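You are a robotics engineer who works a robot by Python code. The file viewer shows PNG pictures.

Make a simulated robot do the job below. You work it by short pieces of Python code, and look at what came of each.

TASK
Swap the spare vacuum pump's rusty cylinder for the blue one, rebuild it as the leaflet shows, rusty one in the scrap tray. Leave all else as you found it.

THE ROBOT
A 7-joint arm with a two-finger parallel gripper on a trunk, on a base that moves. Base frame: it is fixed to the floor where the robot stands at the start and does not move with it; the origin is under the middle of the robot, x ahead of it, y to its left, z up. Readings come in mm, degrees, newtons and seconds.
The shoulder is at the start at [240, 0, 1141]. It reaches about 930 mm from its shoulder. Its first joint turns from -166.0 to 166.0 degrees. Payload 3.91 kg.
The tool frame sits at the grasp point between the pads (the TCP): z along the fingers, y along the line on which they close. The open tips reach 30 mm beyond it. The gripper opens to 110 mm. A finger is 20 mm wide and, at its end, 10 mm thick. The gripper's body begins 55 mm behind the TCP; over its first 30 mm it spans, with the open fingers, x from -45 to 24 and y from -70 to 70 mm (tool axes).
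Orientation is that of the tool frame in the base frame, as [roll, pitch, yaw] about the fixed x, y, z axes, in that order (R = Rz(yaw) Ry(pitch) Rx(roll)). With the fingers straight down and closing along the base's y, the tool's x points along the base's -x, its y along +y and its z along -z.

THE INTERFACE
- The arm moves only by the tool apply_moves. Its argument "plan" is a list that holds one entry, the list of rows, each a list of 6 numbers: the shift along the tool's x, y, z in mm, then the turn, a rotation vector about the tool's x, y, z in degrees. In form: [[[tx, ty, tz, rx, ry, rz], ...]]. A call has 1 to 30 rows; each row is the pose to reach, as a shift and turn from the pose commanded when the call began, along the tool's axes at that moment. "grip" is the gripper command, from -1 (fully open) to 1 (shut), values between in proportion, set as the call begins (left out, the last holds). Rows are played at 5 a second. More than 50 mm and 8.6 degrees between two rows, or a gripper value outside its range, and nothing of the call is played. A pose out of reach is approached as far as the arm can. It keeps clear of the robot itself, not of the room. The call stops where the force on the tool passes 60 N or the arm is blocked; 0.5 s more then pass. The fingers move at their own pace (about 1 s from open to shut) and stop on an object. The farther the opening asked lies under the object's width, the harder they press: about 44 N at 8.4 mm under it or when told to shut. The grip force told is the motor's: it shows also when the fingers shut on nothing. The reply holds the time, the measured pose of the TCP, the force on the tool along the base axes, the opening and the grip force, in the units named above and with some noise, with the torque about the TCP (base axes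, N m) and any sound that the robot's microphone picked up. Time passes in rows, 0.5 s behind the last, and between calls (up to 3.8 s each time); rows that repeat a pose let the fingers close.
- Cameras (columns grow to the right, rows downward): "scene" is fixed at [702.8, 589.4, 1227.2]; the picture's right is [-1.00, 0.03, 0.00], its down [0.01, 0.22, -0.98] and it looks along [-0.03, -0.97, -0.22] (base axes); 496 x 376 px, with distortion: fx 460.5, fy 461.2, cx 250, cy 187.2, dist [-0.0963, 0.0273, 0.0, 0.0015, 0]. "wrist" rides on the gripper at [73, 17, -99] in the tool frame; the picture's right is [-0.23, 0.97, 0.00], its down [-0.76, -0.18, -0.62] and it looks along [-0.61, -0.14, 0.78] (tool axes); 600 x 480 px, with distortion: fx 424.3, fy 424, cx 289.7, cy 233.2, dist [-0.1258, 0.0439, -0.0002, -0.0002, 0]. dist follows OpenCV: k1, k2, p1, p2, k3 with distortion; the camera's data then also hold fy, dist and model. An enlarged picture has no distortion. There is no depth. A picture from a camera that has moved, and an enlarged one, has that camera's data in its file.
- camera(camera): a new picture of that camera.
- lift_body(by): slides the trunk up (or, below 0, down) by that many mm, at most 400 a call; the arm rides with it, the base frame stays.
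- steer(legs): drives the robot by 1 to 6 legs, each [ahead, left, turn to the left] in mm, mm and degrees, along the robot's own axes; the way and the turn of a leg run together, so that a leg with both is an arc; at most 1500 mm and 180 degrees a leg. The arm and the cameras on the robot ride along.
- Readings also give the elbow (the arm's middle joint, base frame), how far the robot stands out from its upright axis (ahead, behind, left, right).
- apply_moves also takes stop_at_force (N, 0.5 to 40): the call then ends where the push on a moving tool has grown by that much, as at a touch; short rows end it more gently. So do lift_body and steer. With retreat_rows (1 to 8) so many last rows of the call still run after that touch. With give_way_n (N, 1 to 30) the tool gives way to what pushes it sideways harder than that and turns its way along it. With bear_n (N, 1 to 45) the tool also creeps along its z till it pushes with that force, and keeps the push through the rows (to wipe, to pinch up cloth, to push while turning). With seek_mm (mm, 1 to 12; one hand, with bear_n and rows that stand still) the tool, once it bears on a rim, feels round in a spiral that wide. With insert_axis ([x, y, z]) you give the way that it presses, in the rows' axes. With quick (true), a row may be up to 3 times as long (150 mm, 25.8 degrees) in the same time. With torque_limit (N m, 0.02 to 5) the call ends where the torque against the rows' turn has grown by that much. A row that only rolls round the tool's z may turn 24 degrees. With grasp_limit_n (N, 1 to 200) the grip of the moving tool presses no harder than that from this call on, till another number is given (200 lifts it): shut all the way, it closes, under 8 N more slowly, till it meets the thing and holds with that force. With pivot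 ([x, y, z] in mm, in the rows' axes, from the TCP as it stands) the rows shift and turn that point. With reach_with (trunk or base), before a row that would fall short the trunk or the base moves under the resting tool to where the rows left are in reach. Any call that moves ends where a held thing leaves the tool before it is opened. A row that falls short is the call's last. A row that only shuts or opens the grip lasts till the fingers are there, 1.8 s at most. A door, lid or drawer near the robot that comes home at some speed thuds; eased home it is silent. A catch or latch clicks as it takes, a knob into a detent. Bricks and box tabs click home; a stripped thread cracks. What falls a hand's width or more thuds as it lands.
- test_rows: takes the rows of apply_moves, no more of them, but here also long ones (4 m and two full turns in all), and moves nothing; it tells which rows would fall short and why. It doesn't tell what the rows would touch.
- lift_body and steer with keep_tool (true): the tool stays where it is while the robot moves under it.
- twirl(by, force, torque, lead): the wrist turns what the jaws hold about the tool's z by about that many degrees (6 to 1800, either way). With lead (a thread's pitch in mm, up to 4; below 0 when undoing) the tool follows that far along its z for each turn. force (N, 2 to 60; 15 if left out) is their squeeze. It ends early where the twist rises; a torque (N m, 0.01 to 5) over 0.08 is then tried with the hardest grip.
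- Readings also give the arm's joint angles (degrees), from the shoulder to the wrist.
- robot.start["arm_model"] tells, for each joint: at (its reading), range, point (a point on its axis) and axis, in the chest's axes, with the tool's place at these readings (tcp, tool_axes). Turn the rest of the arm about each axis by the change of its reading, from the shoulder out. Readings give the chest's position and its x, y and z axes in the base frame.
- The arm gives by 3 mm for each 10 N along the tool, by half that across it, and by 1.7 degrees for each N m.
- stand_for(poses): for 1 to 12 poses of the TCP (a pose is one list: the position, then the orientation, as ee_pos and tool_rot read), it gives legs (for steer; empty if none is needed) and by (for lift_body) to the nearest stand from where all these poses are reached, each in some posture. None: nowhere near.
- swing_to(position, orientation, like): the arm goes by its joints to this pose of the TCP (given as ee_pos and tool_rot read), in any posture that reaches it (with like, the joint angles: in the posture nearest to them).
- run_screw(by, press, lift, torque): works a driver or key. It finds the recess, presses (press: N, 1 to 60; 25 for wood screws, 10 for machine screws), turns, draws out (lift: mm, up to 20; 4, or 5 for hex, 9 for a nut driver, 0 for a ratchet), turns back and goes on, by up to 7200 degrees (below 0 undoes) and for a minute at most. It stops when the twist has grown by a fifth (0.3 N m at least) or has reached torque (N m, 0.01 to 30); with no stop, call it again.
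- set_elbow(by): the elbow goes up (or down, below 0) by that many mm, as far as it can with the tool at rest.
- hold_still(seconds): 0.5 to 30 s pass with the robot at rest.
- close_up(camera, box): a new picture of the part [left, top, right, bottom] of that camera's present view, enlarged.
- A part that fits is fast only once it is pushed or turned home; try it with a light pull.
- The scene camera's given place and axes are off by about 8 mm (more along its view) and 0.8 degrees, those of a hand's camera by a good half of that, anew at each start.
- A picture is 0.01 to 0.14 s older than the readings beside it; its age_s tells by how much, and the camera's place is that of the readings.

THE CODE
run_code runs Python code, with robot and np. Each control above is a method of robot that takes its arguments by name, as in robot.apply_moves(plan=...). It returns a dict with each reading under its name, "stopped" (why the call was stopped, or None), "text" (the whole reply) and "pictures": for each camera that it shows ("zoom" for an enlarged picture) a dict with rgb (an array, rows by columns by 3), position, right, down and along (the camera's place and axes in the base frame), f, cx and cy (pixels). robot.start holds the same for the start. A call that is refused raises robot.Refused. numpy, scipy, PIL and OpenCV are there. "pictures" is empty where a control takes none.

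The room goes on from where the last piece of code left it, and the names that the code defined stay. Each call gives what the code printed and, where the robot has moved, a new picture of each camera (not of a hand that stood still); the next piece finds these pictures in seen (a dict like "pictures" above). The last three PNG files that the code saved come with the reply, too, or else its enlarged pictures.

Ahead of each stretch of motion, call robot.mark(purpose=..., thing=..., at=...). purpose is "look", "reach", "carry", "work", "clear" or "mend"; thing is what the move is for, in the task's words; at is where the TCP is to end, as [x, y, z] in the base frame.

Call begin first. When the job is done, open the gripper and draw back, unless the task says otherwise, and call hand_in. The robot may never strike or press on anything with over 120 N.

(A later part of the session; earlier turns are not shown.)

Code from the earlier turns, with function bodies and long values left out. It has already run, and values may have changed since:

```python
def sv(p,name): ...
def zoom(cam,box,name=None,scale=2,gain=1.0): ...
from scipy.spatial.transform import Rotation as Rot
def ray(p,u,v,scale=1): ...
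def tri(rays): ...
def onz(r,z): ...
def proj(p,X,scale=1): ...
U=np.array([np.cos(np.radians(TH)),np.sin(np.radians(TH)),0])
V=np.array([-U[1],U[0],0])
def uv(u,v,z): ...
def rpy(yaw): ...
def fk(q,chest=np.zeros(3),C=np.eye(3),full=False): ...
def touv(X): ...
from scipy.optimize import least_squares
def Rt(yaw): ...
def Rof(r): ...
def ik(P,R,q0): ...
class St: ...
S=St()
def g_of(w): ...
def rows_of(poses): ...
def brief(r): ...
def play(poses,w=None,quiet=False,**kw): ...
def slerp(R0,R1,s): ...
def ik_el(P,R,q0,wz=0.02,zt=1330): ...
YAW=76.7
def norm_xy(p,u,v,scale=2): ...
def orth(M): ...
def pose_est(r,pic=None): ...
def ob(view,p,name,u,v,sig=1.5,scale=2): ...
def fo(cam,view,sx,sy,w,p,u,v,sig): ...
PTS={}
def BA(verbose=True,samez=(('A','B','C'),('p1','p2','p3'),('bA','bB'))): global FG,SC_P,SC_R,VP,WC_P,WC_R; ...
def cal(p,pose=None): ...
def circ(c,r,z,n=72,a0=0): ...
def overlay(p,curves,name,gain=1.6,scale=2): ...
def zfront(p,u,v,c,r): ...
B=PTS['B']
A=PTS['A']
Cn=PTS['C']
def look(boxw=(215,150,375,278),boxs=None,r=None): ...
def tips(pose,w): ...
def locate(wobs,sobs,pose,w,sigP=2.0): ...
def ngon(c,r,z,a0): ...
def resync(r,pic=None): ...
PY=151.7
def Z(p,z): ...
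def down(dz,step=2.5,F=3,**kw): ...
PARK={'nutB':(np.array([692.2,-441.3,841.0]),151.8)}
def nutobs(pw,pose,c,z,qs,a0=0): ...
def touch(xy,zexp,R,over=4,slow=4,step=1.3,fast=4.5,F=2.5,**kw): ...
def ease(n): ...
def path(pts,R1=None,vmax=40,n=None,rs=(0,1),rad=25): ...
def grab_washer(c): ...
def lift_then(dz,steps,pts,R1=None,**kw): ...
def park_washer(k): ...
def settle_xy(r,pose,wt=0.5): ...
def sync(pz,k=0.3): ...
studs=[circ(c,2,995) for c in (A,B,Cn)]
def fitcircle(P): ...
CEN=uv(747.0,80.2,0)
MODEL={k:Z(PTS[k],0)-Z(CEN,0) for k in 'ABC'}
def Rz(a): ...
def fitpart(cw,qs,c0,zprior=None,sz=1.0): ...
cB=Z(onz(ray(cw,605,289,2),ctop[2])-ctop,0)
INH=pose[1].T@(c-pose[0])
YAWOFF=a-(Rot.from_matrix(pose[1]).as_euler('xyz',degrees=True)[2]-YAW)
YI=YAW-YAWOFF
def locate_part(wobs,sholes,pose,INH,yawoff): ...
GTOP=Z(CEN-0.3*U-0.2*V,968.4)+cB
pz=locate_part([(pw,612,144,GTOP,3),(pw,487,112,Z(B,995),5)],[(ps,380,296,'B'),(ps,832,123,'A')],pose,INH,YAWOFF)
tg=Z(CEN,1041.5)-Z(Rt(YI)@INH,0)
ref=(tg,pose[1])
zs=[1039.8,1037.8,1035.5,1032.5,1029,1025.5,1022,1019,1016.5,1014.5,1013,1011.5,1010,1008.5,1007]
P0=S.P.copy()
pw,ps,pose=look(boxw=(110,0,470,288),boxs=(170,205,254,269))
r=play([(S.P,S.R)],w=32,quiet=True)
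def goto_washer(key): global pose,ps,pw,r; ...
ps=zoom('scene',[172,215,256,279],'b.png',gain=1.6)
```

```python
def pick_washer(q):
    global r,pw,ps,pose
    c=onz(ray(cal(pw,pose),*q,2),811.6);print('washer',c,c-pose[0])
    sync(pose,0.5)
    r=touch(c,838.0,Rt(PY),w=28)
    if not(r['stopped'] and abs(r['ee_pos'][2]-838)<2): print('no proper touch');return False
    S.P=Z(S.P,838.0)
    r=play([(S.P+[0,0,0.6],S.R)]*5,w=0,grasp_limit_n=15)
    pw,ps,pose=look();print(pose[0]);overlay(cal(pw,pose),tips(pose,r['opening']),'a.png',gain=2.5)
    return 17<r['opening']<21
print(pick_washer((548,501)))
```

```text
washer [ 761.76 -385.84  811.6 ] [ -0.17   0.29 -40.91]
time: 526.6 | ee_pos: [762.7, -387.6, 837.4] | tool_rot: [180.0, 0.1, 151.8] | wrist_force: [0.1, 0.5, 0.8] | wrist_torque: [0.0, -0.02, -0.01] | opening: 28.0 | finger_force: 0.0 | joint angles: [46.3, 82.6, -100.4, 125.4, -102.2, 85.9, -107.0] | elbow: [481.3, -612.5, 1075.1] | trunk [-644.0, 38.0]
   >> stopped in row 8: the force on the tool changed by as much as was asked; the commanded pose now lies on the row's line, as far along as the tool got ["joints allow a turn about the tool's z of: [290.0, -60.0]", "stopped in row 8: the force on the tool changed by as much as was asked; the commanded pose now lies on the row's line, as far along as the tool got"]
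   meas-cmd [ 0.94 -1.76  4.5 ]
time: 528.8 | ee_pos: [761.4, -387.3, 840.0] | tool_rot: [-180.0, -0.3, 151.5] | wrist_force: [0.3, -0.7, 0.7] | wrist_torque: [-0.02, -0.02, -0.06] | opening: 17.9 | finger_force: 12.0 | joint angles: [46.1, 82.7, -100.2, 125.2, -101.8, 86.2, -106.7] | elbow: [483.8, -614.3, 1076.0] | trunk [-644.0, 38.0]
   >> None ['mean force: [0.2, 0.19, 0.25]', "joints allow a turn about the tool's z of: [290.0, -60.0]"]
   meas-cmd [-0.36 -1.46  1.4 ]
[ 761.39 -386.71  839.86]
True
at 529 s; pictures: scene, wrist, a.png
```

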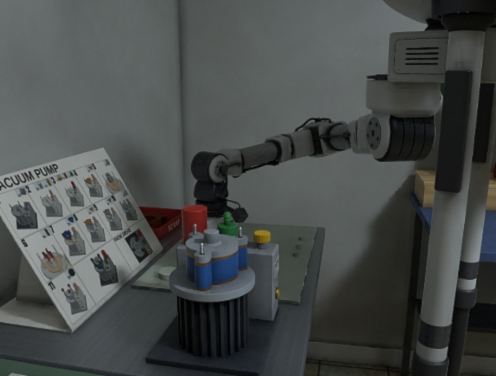

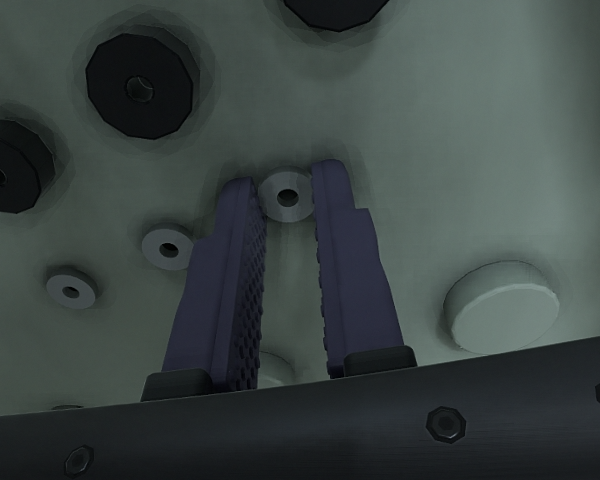

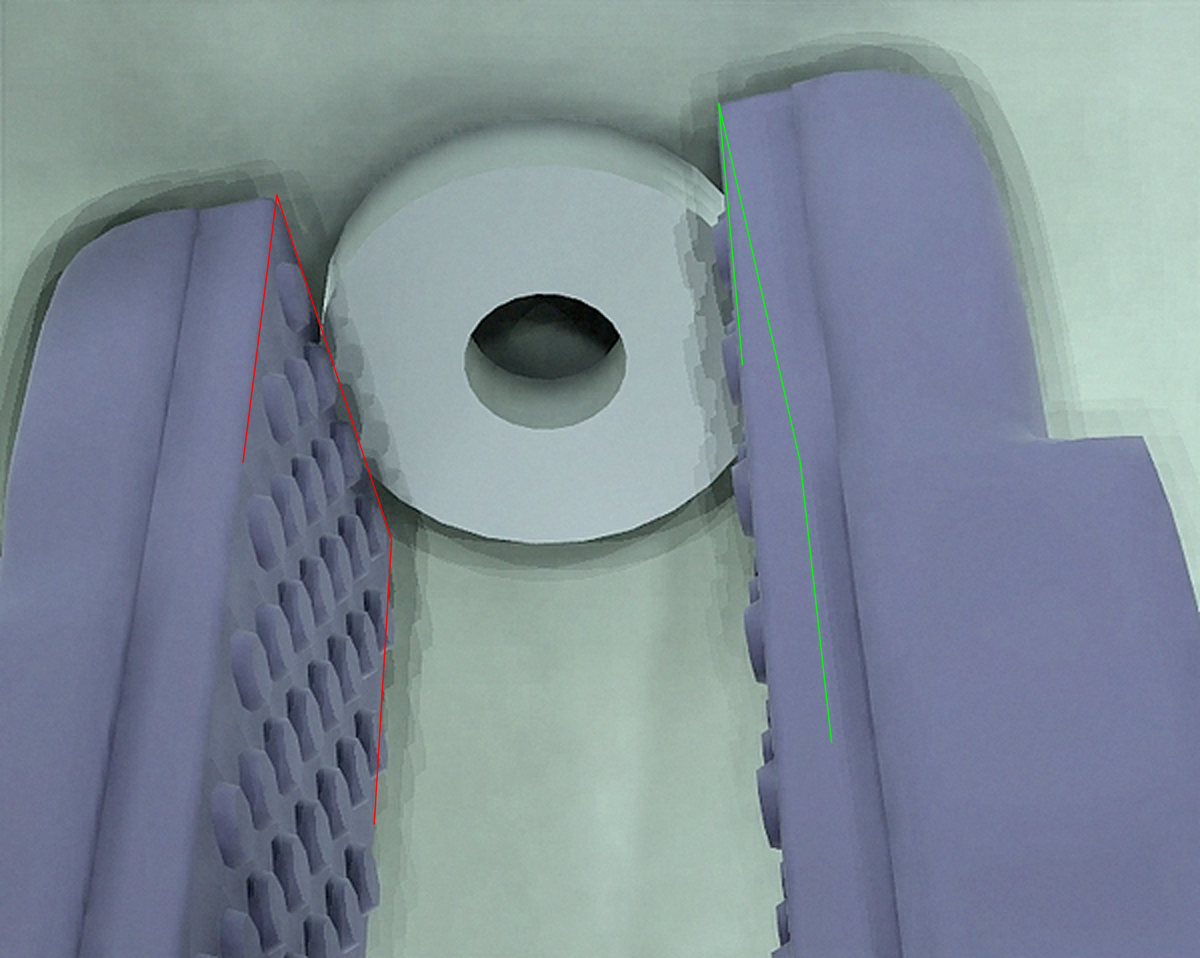

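```python
BOXS={'A':(200,195,282,257),'B':(165,205,247,267),'C':(155,190,237,252)}
def carry_to_stud(k,zh,thing,zend,R1,rs=(0,1)):
    global r,pw,ps,pose
    X=PTS[k]
    S.P=0.5*S.P+0.5*pose[0];S.R=slerp(S.R,Rof(r),0.6)
    robot.mark(purpose='carry',thing=thing,at=[float(x) for x in Z(X,zend)])
    poses=path([Z(S.P,935),Z(uv(0.5*(S.P@U+X@U),-135,0),1066),Z(X,1066),Z(X,zh)],R1,vmax=42,rs=rs,rad=[55,55,22])
    r=play(poses)
    show_stud(k)
def show_stud(k,ref=None):
    global pw,ps,pose
    X=PTS[k]
    pw,ps,pose=look(boxw=(205,110,375,246),boxs=BOXS[k]);print(pose[0])
    pp=pose if ref is None else (ref,pose[1])
    overlay(cal(pw,pp),[circ(X,3,980.7),circ(X,2,995),circ(X,3,978.6)],'a.png')
    overlay(cal(ps),[circ(X,2,995)]+tips(pp,r['opening'])+[circ(X,10,pp[0][2]-27.2),circ(X,10,pp[0][2]-30.8)],'b.png')
carry_to_stud('C',1036,'washer onto its stud',1009.6,Rt(PY))
```

```text
time: 532.0 | ee_pos: [775.0, -133.1, 1036.1] | tool_rot: [-179.8, 0.0, 151.5] | wrist_force: [0.7, 0.5, 0.3] | wrist_torque: [0.01, -0.04, -0.02] | opening: 17.9 | finger_force: 12.1 | joint angles: [7.6, 104.2, -80.1, 120.7, -72.7, 91.2, -72.3] | elbow: [675.9, -479.1, 1224.6] | trunk [-644.0, 38.0]
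   >> None ["joints allow a turn about the tool's z of: [250.0, -100.0]"]
   meas-cmd [-0.02  0.68  0.1 ]
[ 774.74 -132.29 1035.43]
at 532 s; pictures: scene, wrist, a.png, b.png
```

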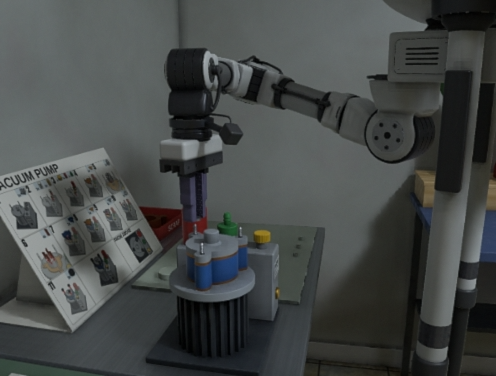

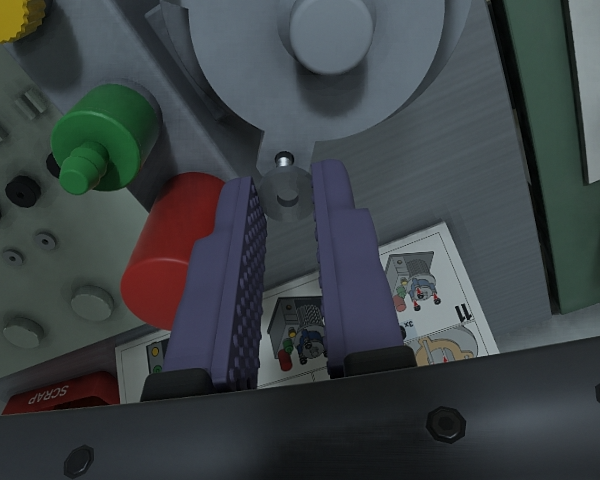

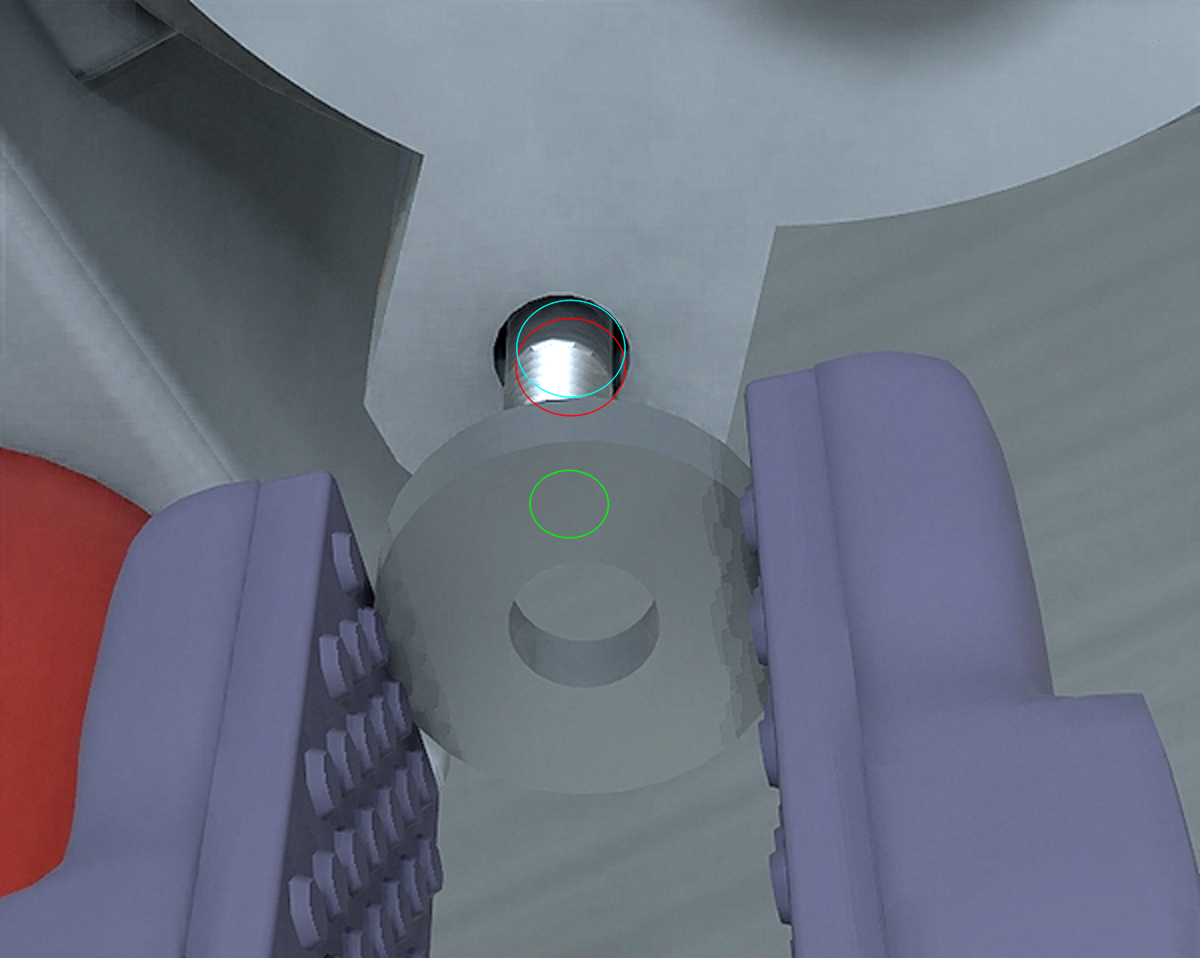

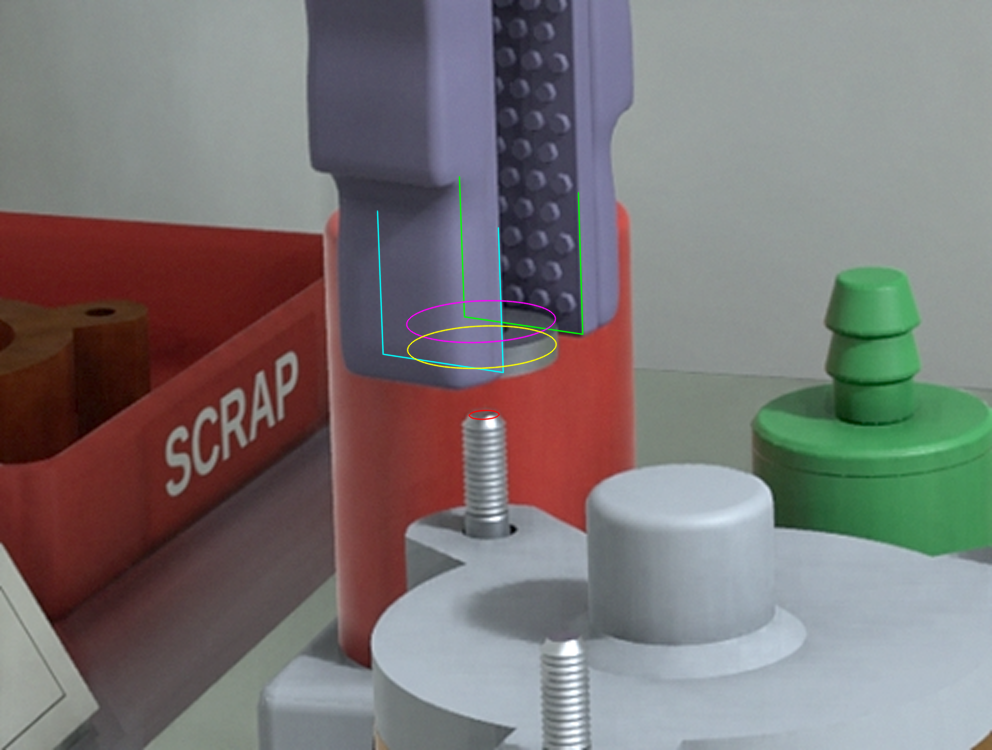

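```python
def inhand(pw,q,zt):
    o,d=ray(cal(pw,(np.zeros(3),np.eye(3))),*q,2);return o+d*(zt-o[2])/d[2]
pz=locate([(pw,560,370,Z(Cn,980.7))],[(ps,580,335,1,-1)],pose,18.0)
INH=inhand(pw,(584,624),27.2);print(INH,'hole - stud',touv(pz[0]+pz[1]@INH-Cn),pz[0]-S.P)
sync(pz,0.45)
tg=Z(Cn,1028.5)-Z(Rt(PY)@INH,0)
r=play(path([tg],Rt(PY),vmax=4))
show_stud('C',tg)
```

```text
resid [ 0.   -0.04  0.06  0.02]
[ 0.26  0.02 27.2 ] hole - stud [-0.75  1.95  9.64] [ 0.01  1.99 -0.66]
time: 533.5 | ee_pos: [774.7, -134.8, 1028.4] | tool_rot: [-179.8, 0.0, 151.5] | wrist_force: [0.5, -1.1, 0.0] | wrist_torque: [0.02, -0.01, 0.02] | opening: 17.9 | finger_force: 12.3 | joint angles: [7.9, 103.7, -80.8, 121.2, -73.4, 90.8, -72.4] | elbow: [674.5, -483.2, 1221.4] | trunk [-644.0, 38.0]
   >> None ["joints allow a turn about the tool's z of: [250.0, -100.0]"]
   meas-cmd [-0.54 -0.87 -0.1 ]
[ 774.09 -134.44 1028.73]
at 534 s; pictures: scene, wrist, a.png, b.png
```

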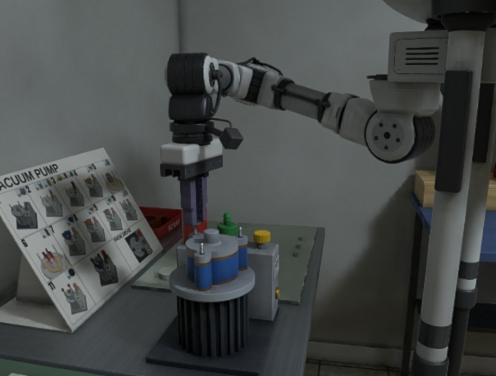

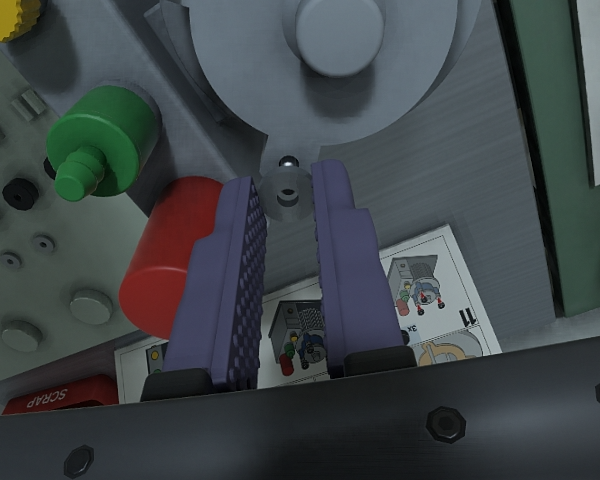

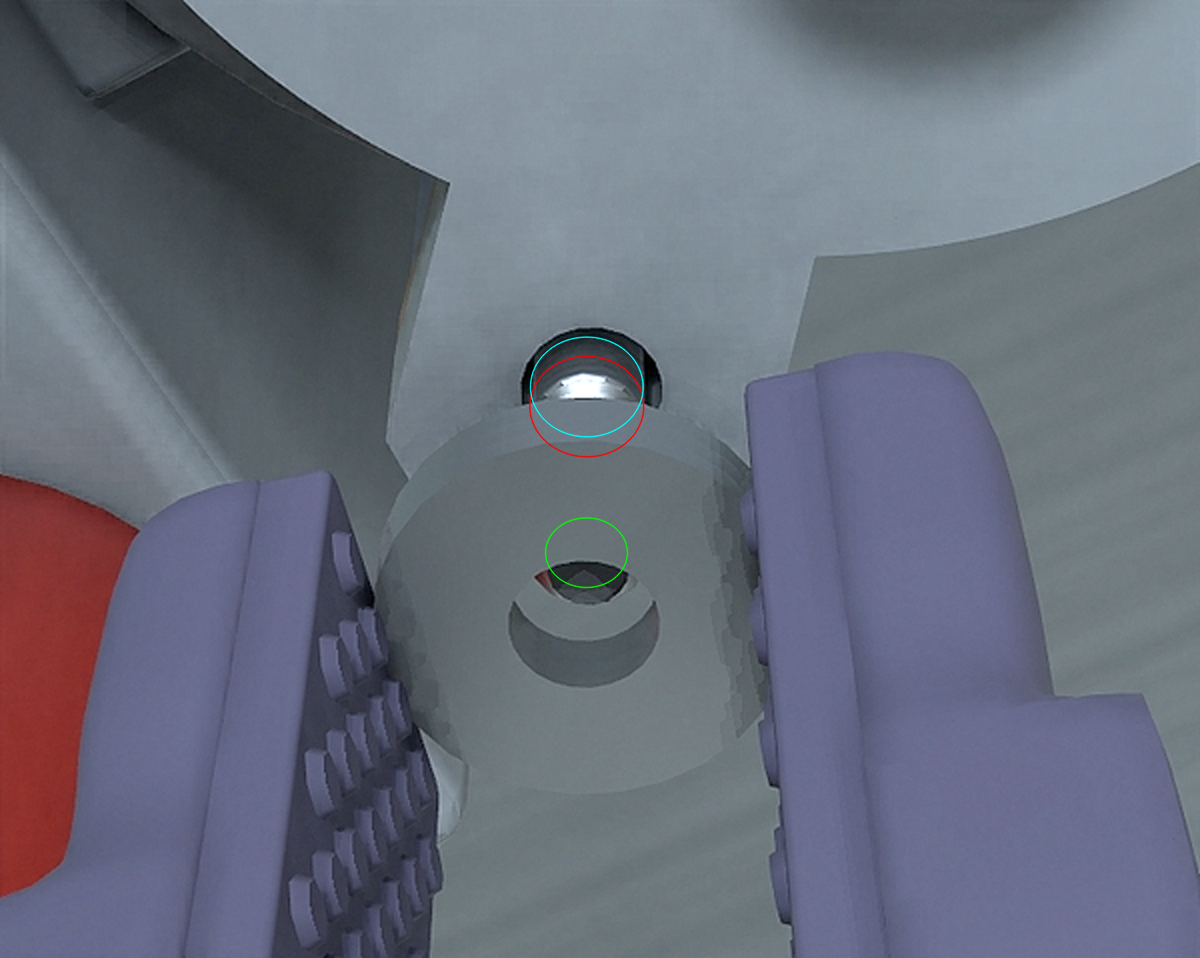

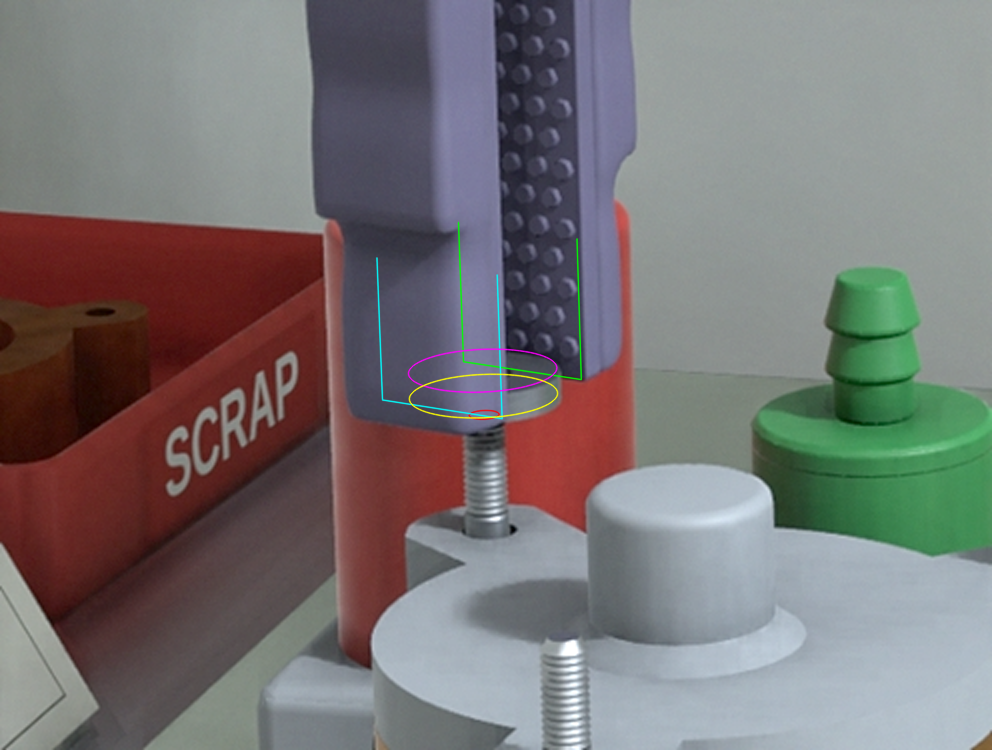

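```python
def seat_washer(k,shift):
    global r
    P0=S.P+shift
    zs=[1026.8,1024.8,1022.5,1019.8,1017,1014.5,1012.5,1011,1009.7,1008.4,1007.1,1005.8]
    zs=[z for z in zs if z<S.P[2]-0.8]
    r=play([(Z(P0,z),S.R) for z in zs],stop_at_force=3.5)
    if r['stopped']: S.P=Z(S.P,r['ee_pos'][2])
    show_stud(k,Z(PTS[k],1009.5))
seat_washer('C',0.3*U)
```

```text
time: 535.7 | ee_pos: [775.5, -133.7, 1012.6] | tool_rot: [-179.8, 0.0, 151.5] | wrist_force: [-0.8, -0.2, 0.3] | wrist_torque: [0.0, -0.01, 0.0] | opening: 17.9 | finger_force: 12.4 | joint angles: [7.7, 102.7, -82.7, 121.7, -75.3, 89.6, -72.1] | elbow: [679.5, -483.2, 1213.4] | trunk [-644.0, 38.0]
   >> stopped in row 8: the force on the tool changed by as much as was asked; the commanded pose now lies on the row's line, as far along as the tool got ["joints allow a turn about the tool's z of: [250.0, -100.0]", "stopped in row 8: the force on the tool changed by as much as was asked; the commanded pose now lies on the row's line, as far along as the tool got"]
   meas-cmd [-0.03  0.3   6.8 ]
[ 775.19 -133.74 1011.73]
at 536 s; pictures: scene, wrist, a.png, b.png
```

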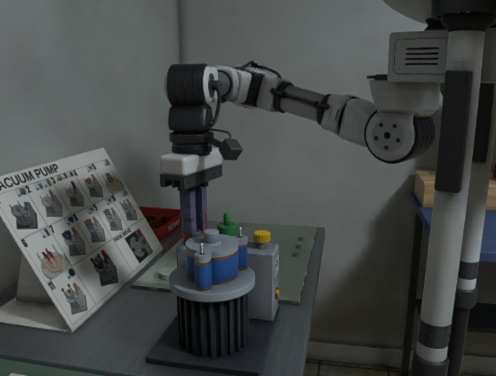

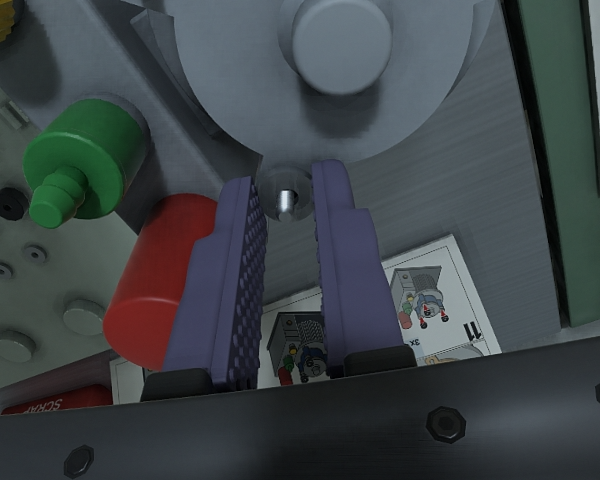

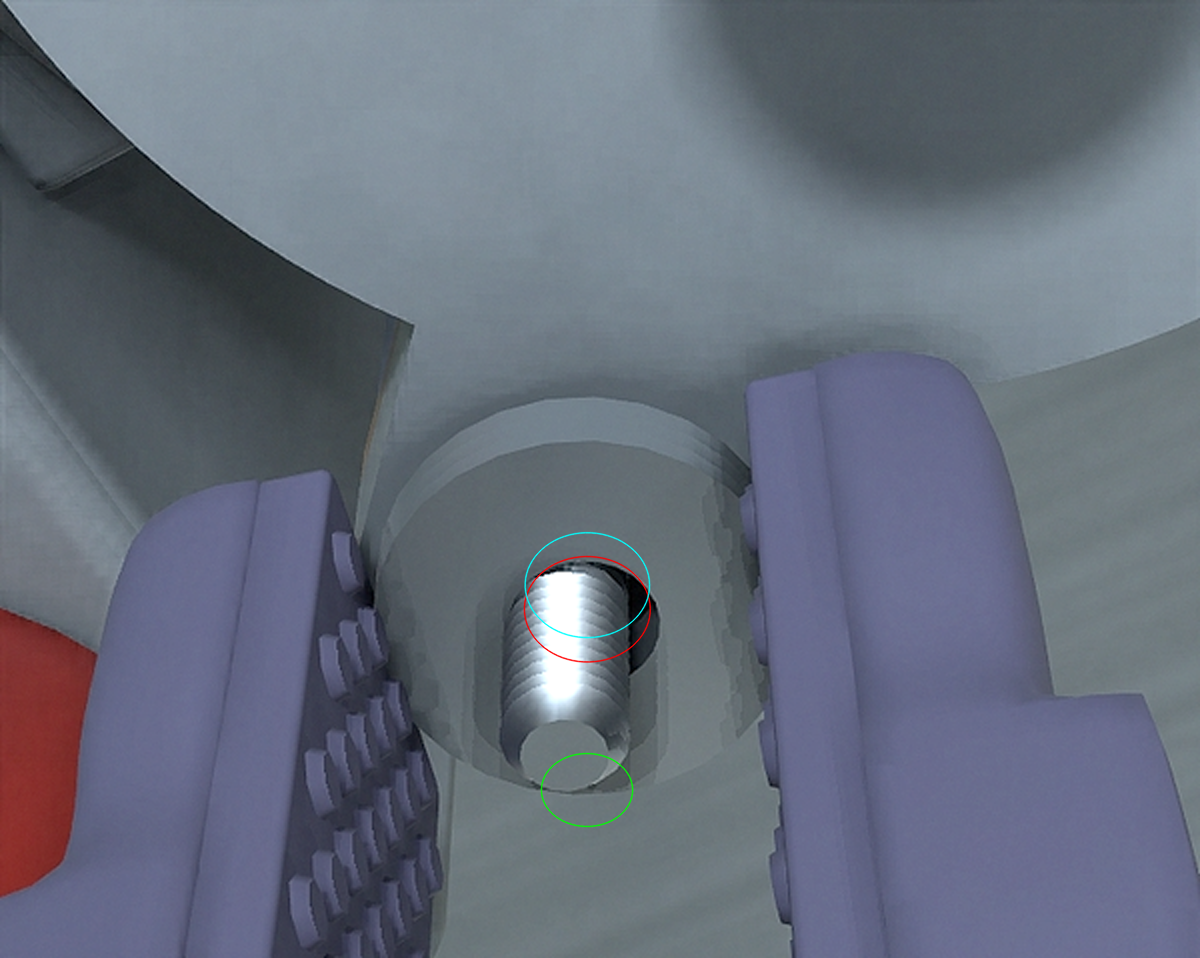

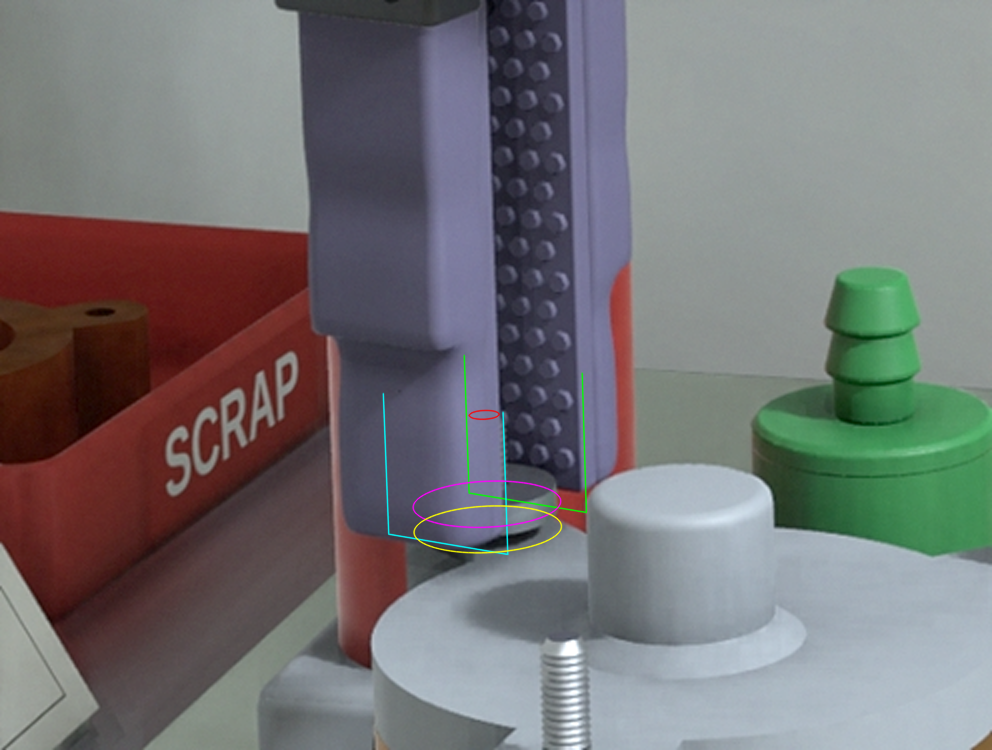

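```python
show_stud('C',Z(Cn,1009.5))
print(S.last['ee_pos'],S.last['tool_rot'],S.last['wrist_force'],S.last['opening'])
print(INH if 'INH' in globals() else None)
print(PARK)
print(U,V)
```

```text
[ 775.19 -133.74 1011.73]
[775.5, -133.7, 1012.6] [-179.8, 0.0, 151.5] [-0.8, -0.2, 0.3] 17.9
[ 0.26  0.02 27.2 ]
{'nutB': (array([ 692.2, -441.3,  841. ]), 151.8), 'nutA': (array([ 706.8, -387.5,  839.8]), 151.8), 'nutC': (array([ 718.6, -333.7,  842.4]), 151.8), 'wB': (array([ 738.54, -483.41,  838.87]), 151.5), 'wA': (array([ 750.94, -433.81,  838.41]), 152.0), 'wC': (array([ 761.91, -385.19,  838.35]), 151.6), 'cover': (array([ 859.06, -351.82,  865.44]), 76.9), 'gasket': (array([ 830.39, -470.74,  853.3 ]), 76.8)}
[ 0.97 -0.23  0.  ] [0.23 0.97 0.  ]
at 536 s; pictures: a.png, b.png
```

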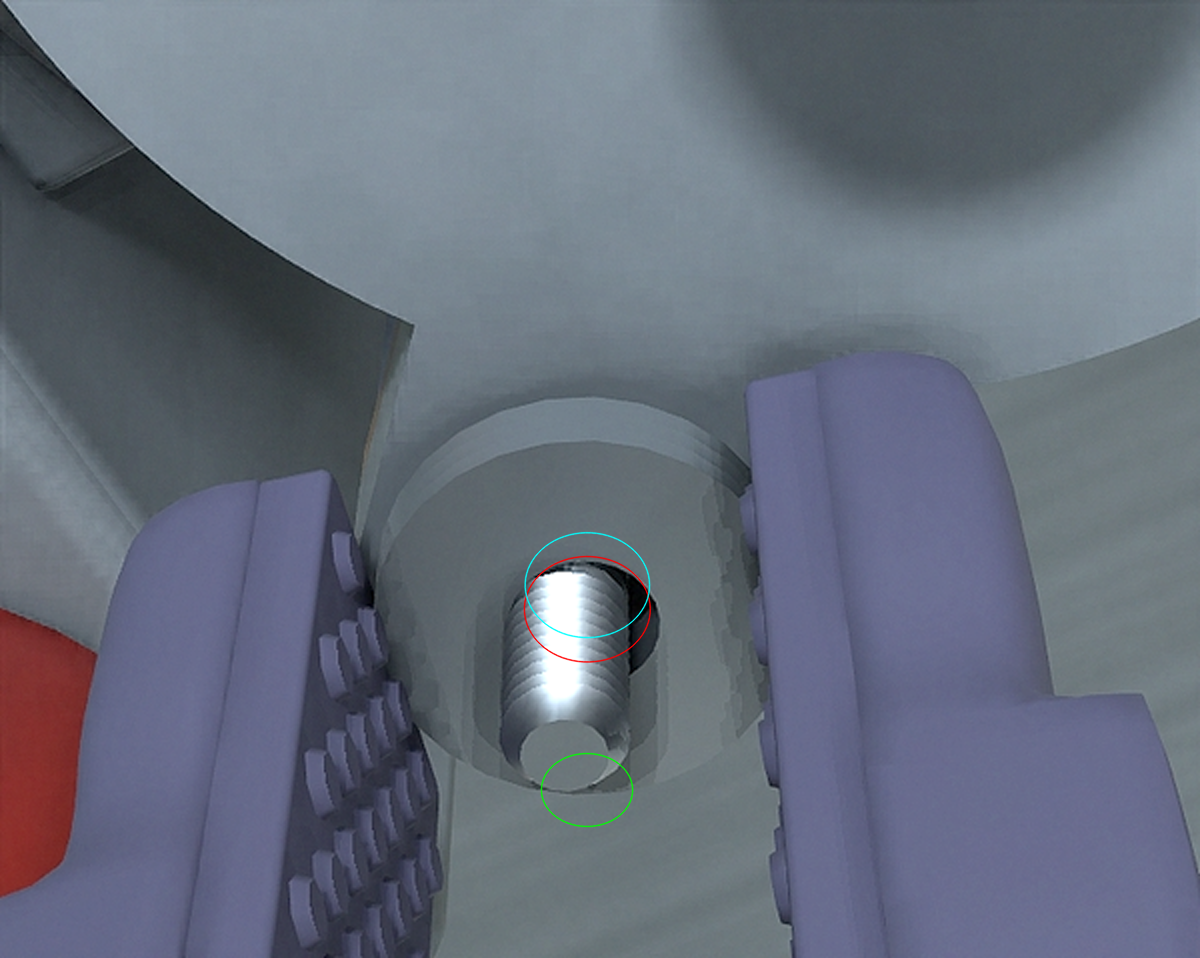

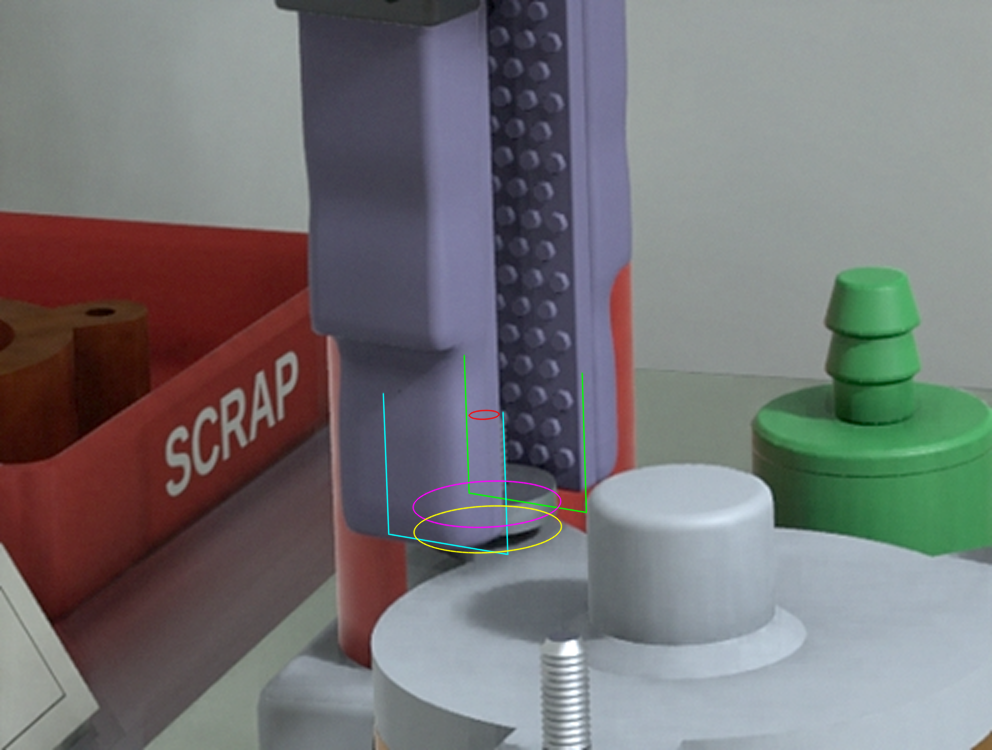

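```python
robot.mark(purpose='carry',thing='washer onto its stud',at=[float(x) for x in Z(Cn,1009.6)])
shift=-0.9*S.R[:,1]-0.2*U; shift[2]=0
P0=S.P+shift
r=play([(Z(S.P+0.6*shift,1012.8),S.R),(Z(P0,1012.6),S.R)]+[(Z(P0,z),S.R) for z in (1011.6,1010.5,1009.4,1008.3,1007.2,1006.1)],stop_at_force=3.5)
if r['stopped']: S.P=Z(S.P,r['ee_pos'][2])
show_stud('C',Z(Cn,1009.5))
```

```text
time: 537.8 | ee_pos: [774.9, -135.0, 1010.0] | tool_rot: [-179.8, 0.0, 151.5] | wrist_force: [-1.2, 0.4, -0.4] | wrist_torque: [-0.04, 0.0, 0.02] | opening: 17.9 | finger_force: 12.3 | joint angles: [7.9, 102.5, -83.0, 122.0, -75.6, 89.4, -72.1] | elbow: [675.8, -482.3, 1209.1] | trunk [-644.0, 38.0]
   >> stopped in row 8: the force on the tool changed by as much as was asked; the commanded pose now lies on the row's line, as far along as the tool got ["joints allow a turn about the tool's z of: [250.0, -100.0]", "stopped in row 8: the force on the tool changed by as much as was asked; the commanded pose now lies on the row's line, as far along as the tool got"]
   meas-cmd [-0.01 -0.26  3.9 ]
[ 775.49 -135.49 1009.63]
at 538 s; pictures: scene, wrist, a.png, b.png
```

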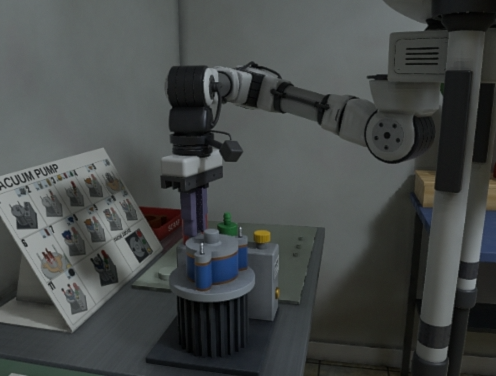

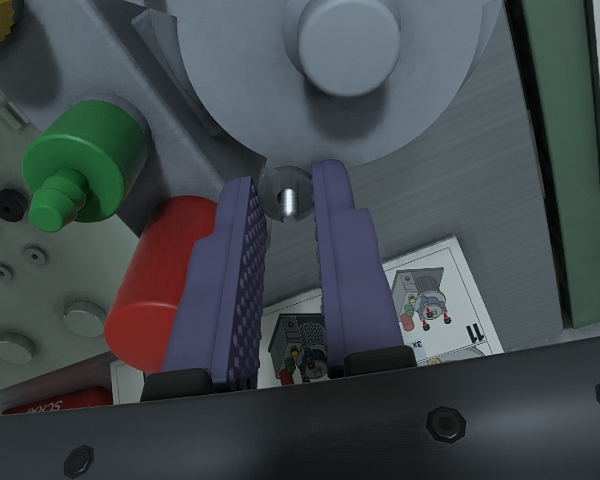

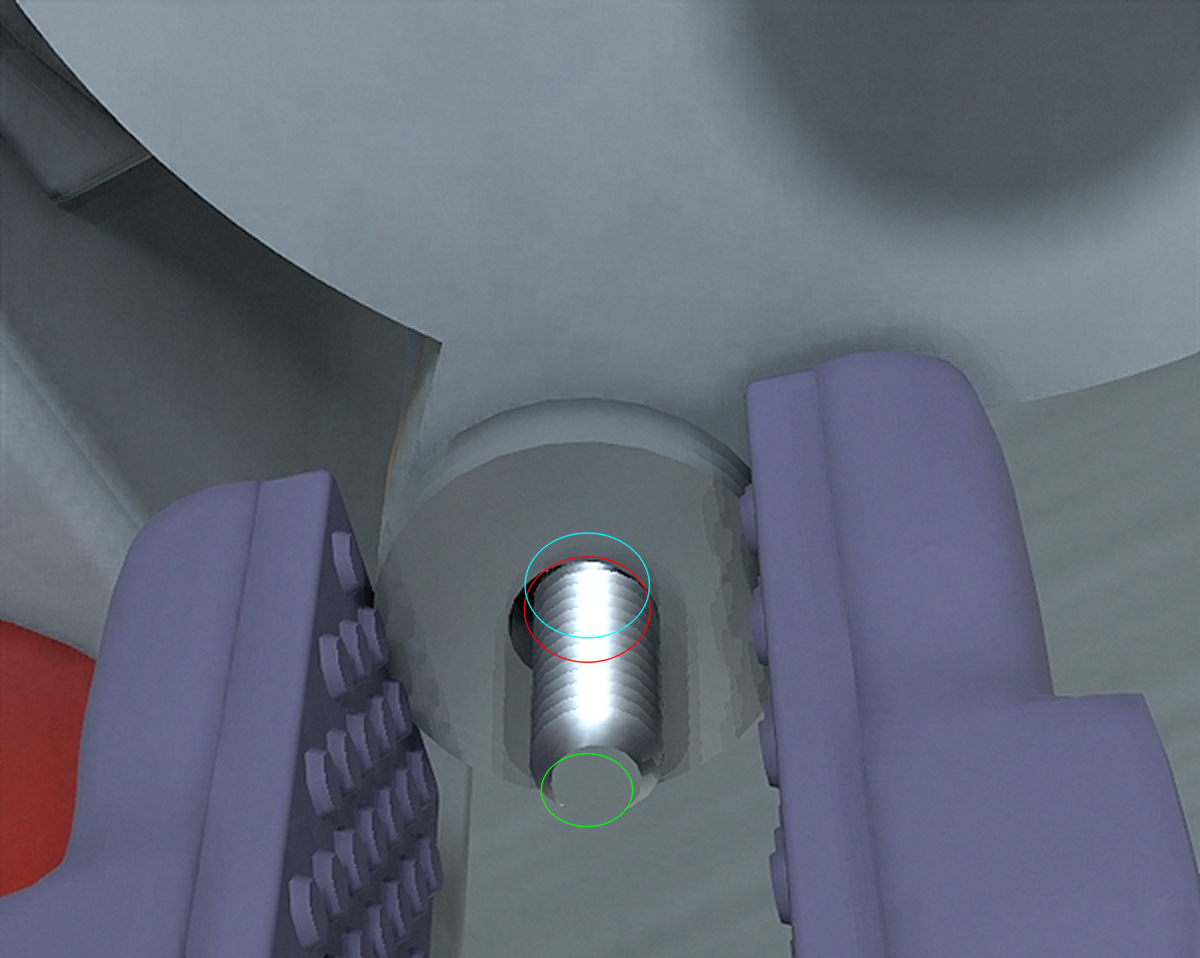

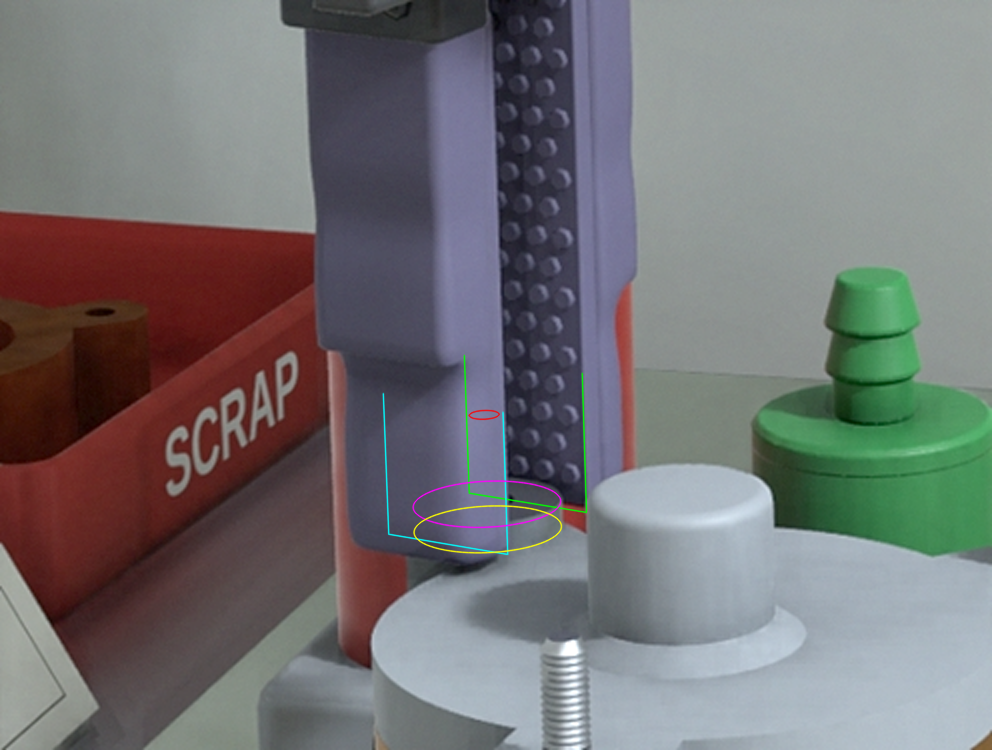

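```python
def release(w=32,dz=52):
    global r
    robot.mark(purpose='clear',thing='washer seated on its stud',at=[float(x) for x in S.P+[0,0,22]])
    r=play([(S.P.copy(),S.R)]*3+[(S.P+[0,0,d],S.R) for d in (2,8,16,22)],w=w,quiet=True)
def rel_goto(key,w=32,zh=853,ztop=811.6):
    global r,pw,ps,pose
    wp=PARK[key][0]
    robot.mark(purpose='reach',thing='washer on the mat' if key[0]=='w' else 'thumb nut on the mat',at=[float(x) for x in Z(wp,838.5 if key[0]=='w' else 841.5)])
    poses=[(S.P.copy(),S.R)]*3+path([Z(S.P,1064),Z(uv(min(800,0.5*(S.P@U+wp@U)),-135,0),1064),Z(wp,940),Z(wp,zh)],Rt(PY),vmax=42,rs=(0.15,0.85),rad=[22,60,50])
    return poses
poses=rel_goto('wA');print(len(poses))
for p,_ in poses: print(np.round(p,1),np.round(touv(p),1))
```

```text
18
[ 774.9 -134.7 1010. ] [ 785.1   47.1 1010. ]
[ 774.9 -134.7 1010. ] [ 785.1   47.1 1010. ]
[ 774.9 -134.7 1010. ] [ 785.1   47.1 1010. ]
[ 774.9 -134.7 1022.6] [ 785.1   47.1 1022.6]
[ 774.5 -137.7 1055.3] [ 785.4   44.1 1055.3]
[ 768.8 -175.3 1064. ] [ 788.5    6.3 1064. ]
[ 762.6 -215.7 1064. ] [ 791.8  -34.5 1064. ]
[ 756.5 -256.2 1064. ] [ 795.1  -75.3 1064. ]
[ 751.4 -296.3 1058.4] [ 799.4 -115.5 1058.4]
[ 748.8 -333.  1041. ] [ 805.3 -151.8 1041. ]
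[ 748.9 -363.4 1013.7] [ 812.4 -181.4 1013.7]
[ 749.7 -391.7  984.1] [ 819.7 -208.7  984.1]
[ 750.5 -417.3  952.4] [ 826.3 -233.5  952.4]
[ 750.9 -431.4  915.2] [ 830.  -247.1  915.2]
[ 750.9 -433.8  882.9] [ 830.6 -249.4  882.9]
[ 750.9 -433.8  862.4] [ 830.6 -249.4  862.4]
[ 750.9 -433.8  854. ] [ 830.6 -249.4  854. ]
[ 750.9 -433.8  853. ] [ 830.6 -249.4  853. ]
at 538 s; pictures: none, as the robot has not moved
```

```python
r=play(poses,w=32)
wp=PARK['wA'][0]
pw,ps,pose=look(boxw=(215,110,375,238),boxs=BOXS['C']);print(pose[0])
overlay(cal(pw,pose),[circ(wp,10,811.6),circ(wp,3.5,811.6)],'a.png',gain=2.5)
overlay(cal(ps),[circ(Cn,2,995),circ(Cn,10,982.3),circ(Cn,10,978.6)],'b.png')
```

```text
time: 542.0 | ee_pos: [753.7, -435.6, 853.2] | tool_rot: [-179.8, 0.0, 151.5] | wrist_force: [-0.6, 0.2, 0.0] | wrist_torque: [-0.02, 0.02, -0.01] | opening: 32.2 | finger_force: 0.0 | joint angles: [52.6, 82.7, -97.8, 124.2, -100.5, 88.0, -114.6] | elbow: [447.9, -622.9, 1077.6] | trunk [-644.0, 38.0]
   >> None ["joints allow a turn about the tool's z of: [290.0, -50.0]"]
   meas-cmd [ 2.76 -1.79  0.2 ]
[ 752.54 -434.94  852.78]
at 542 s; pictures: scene, wrist, a.png, b.png
```

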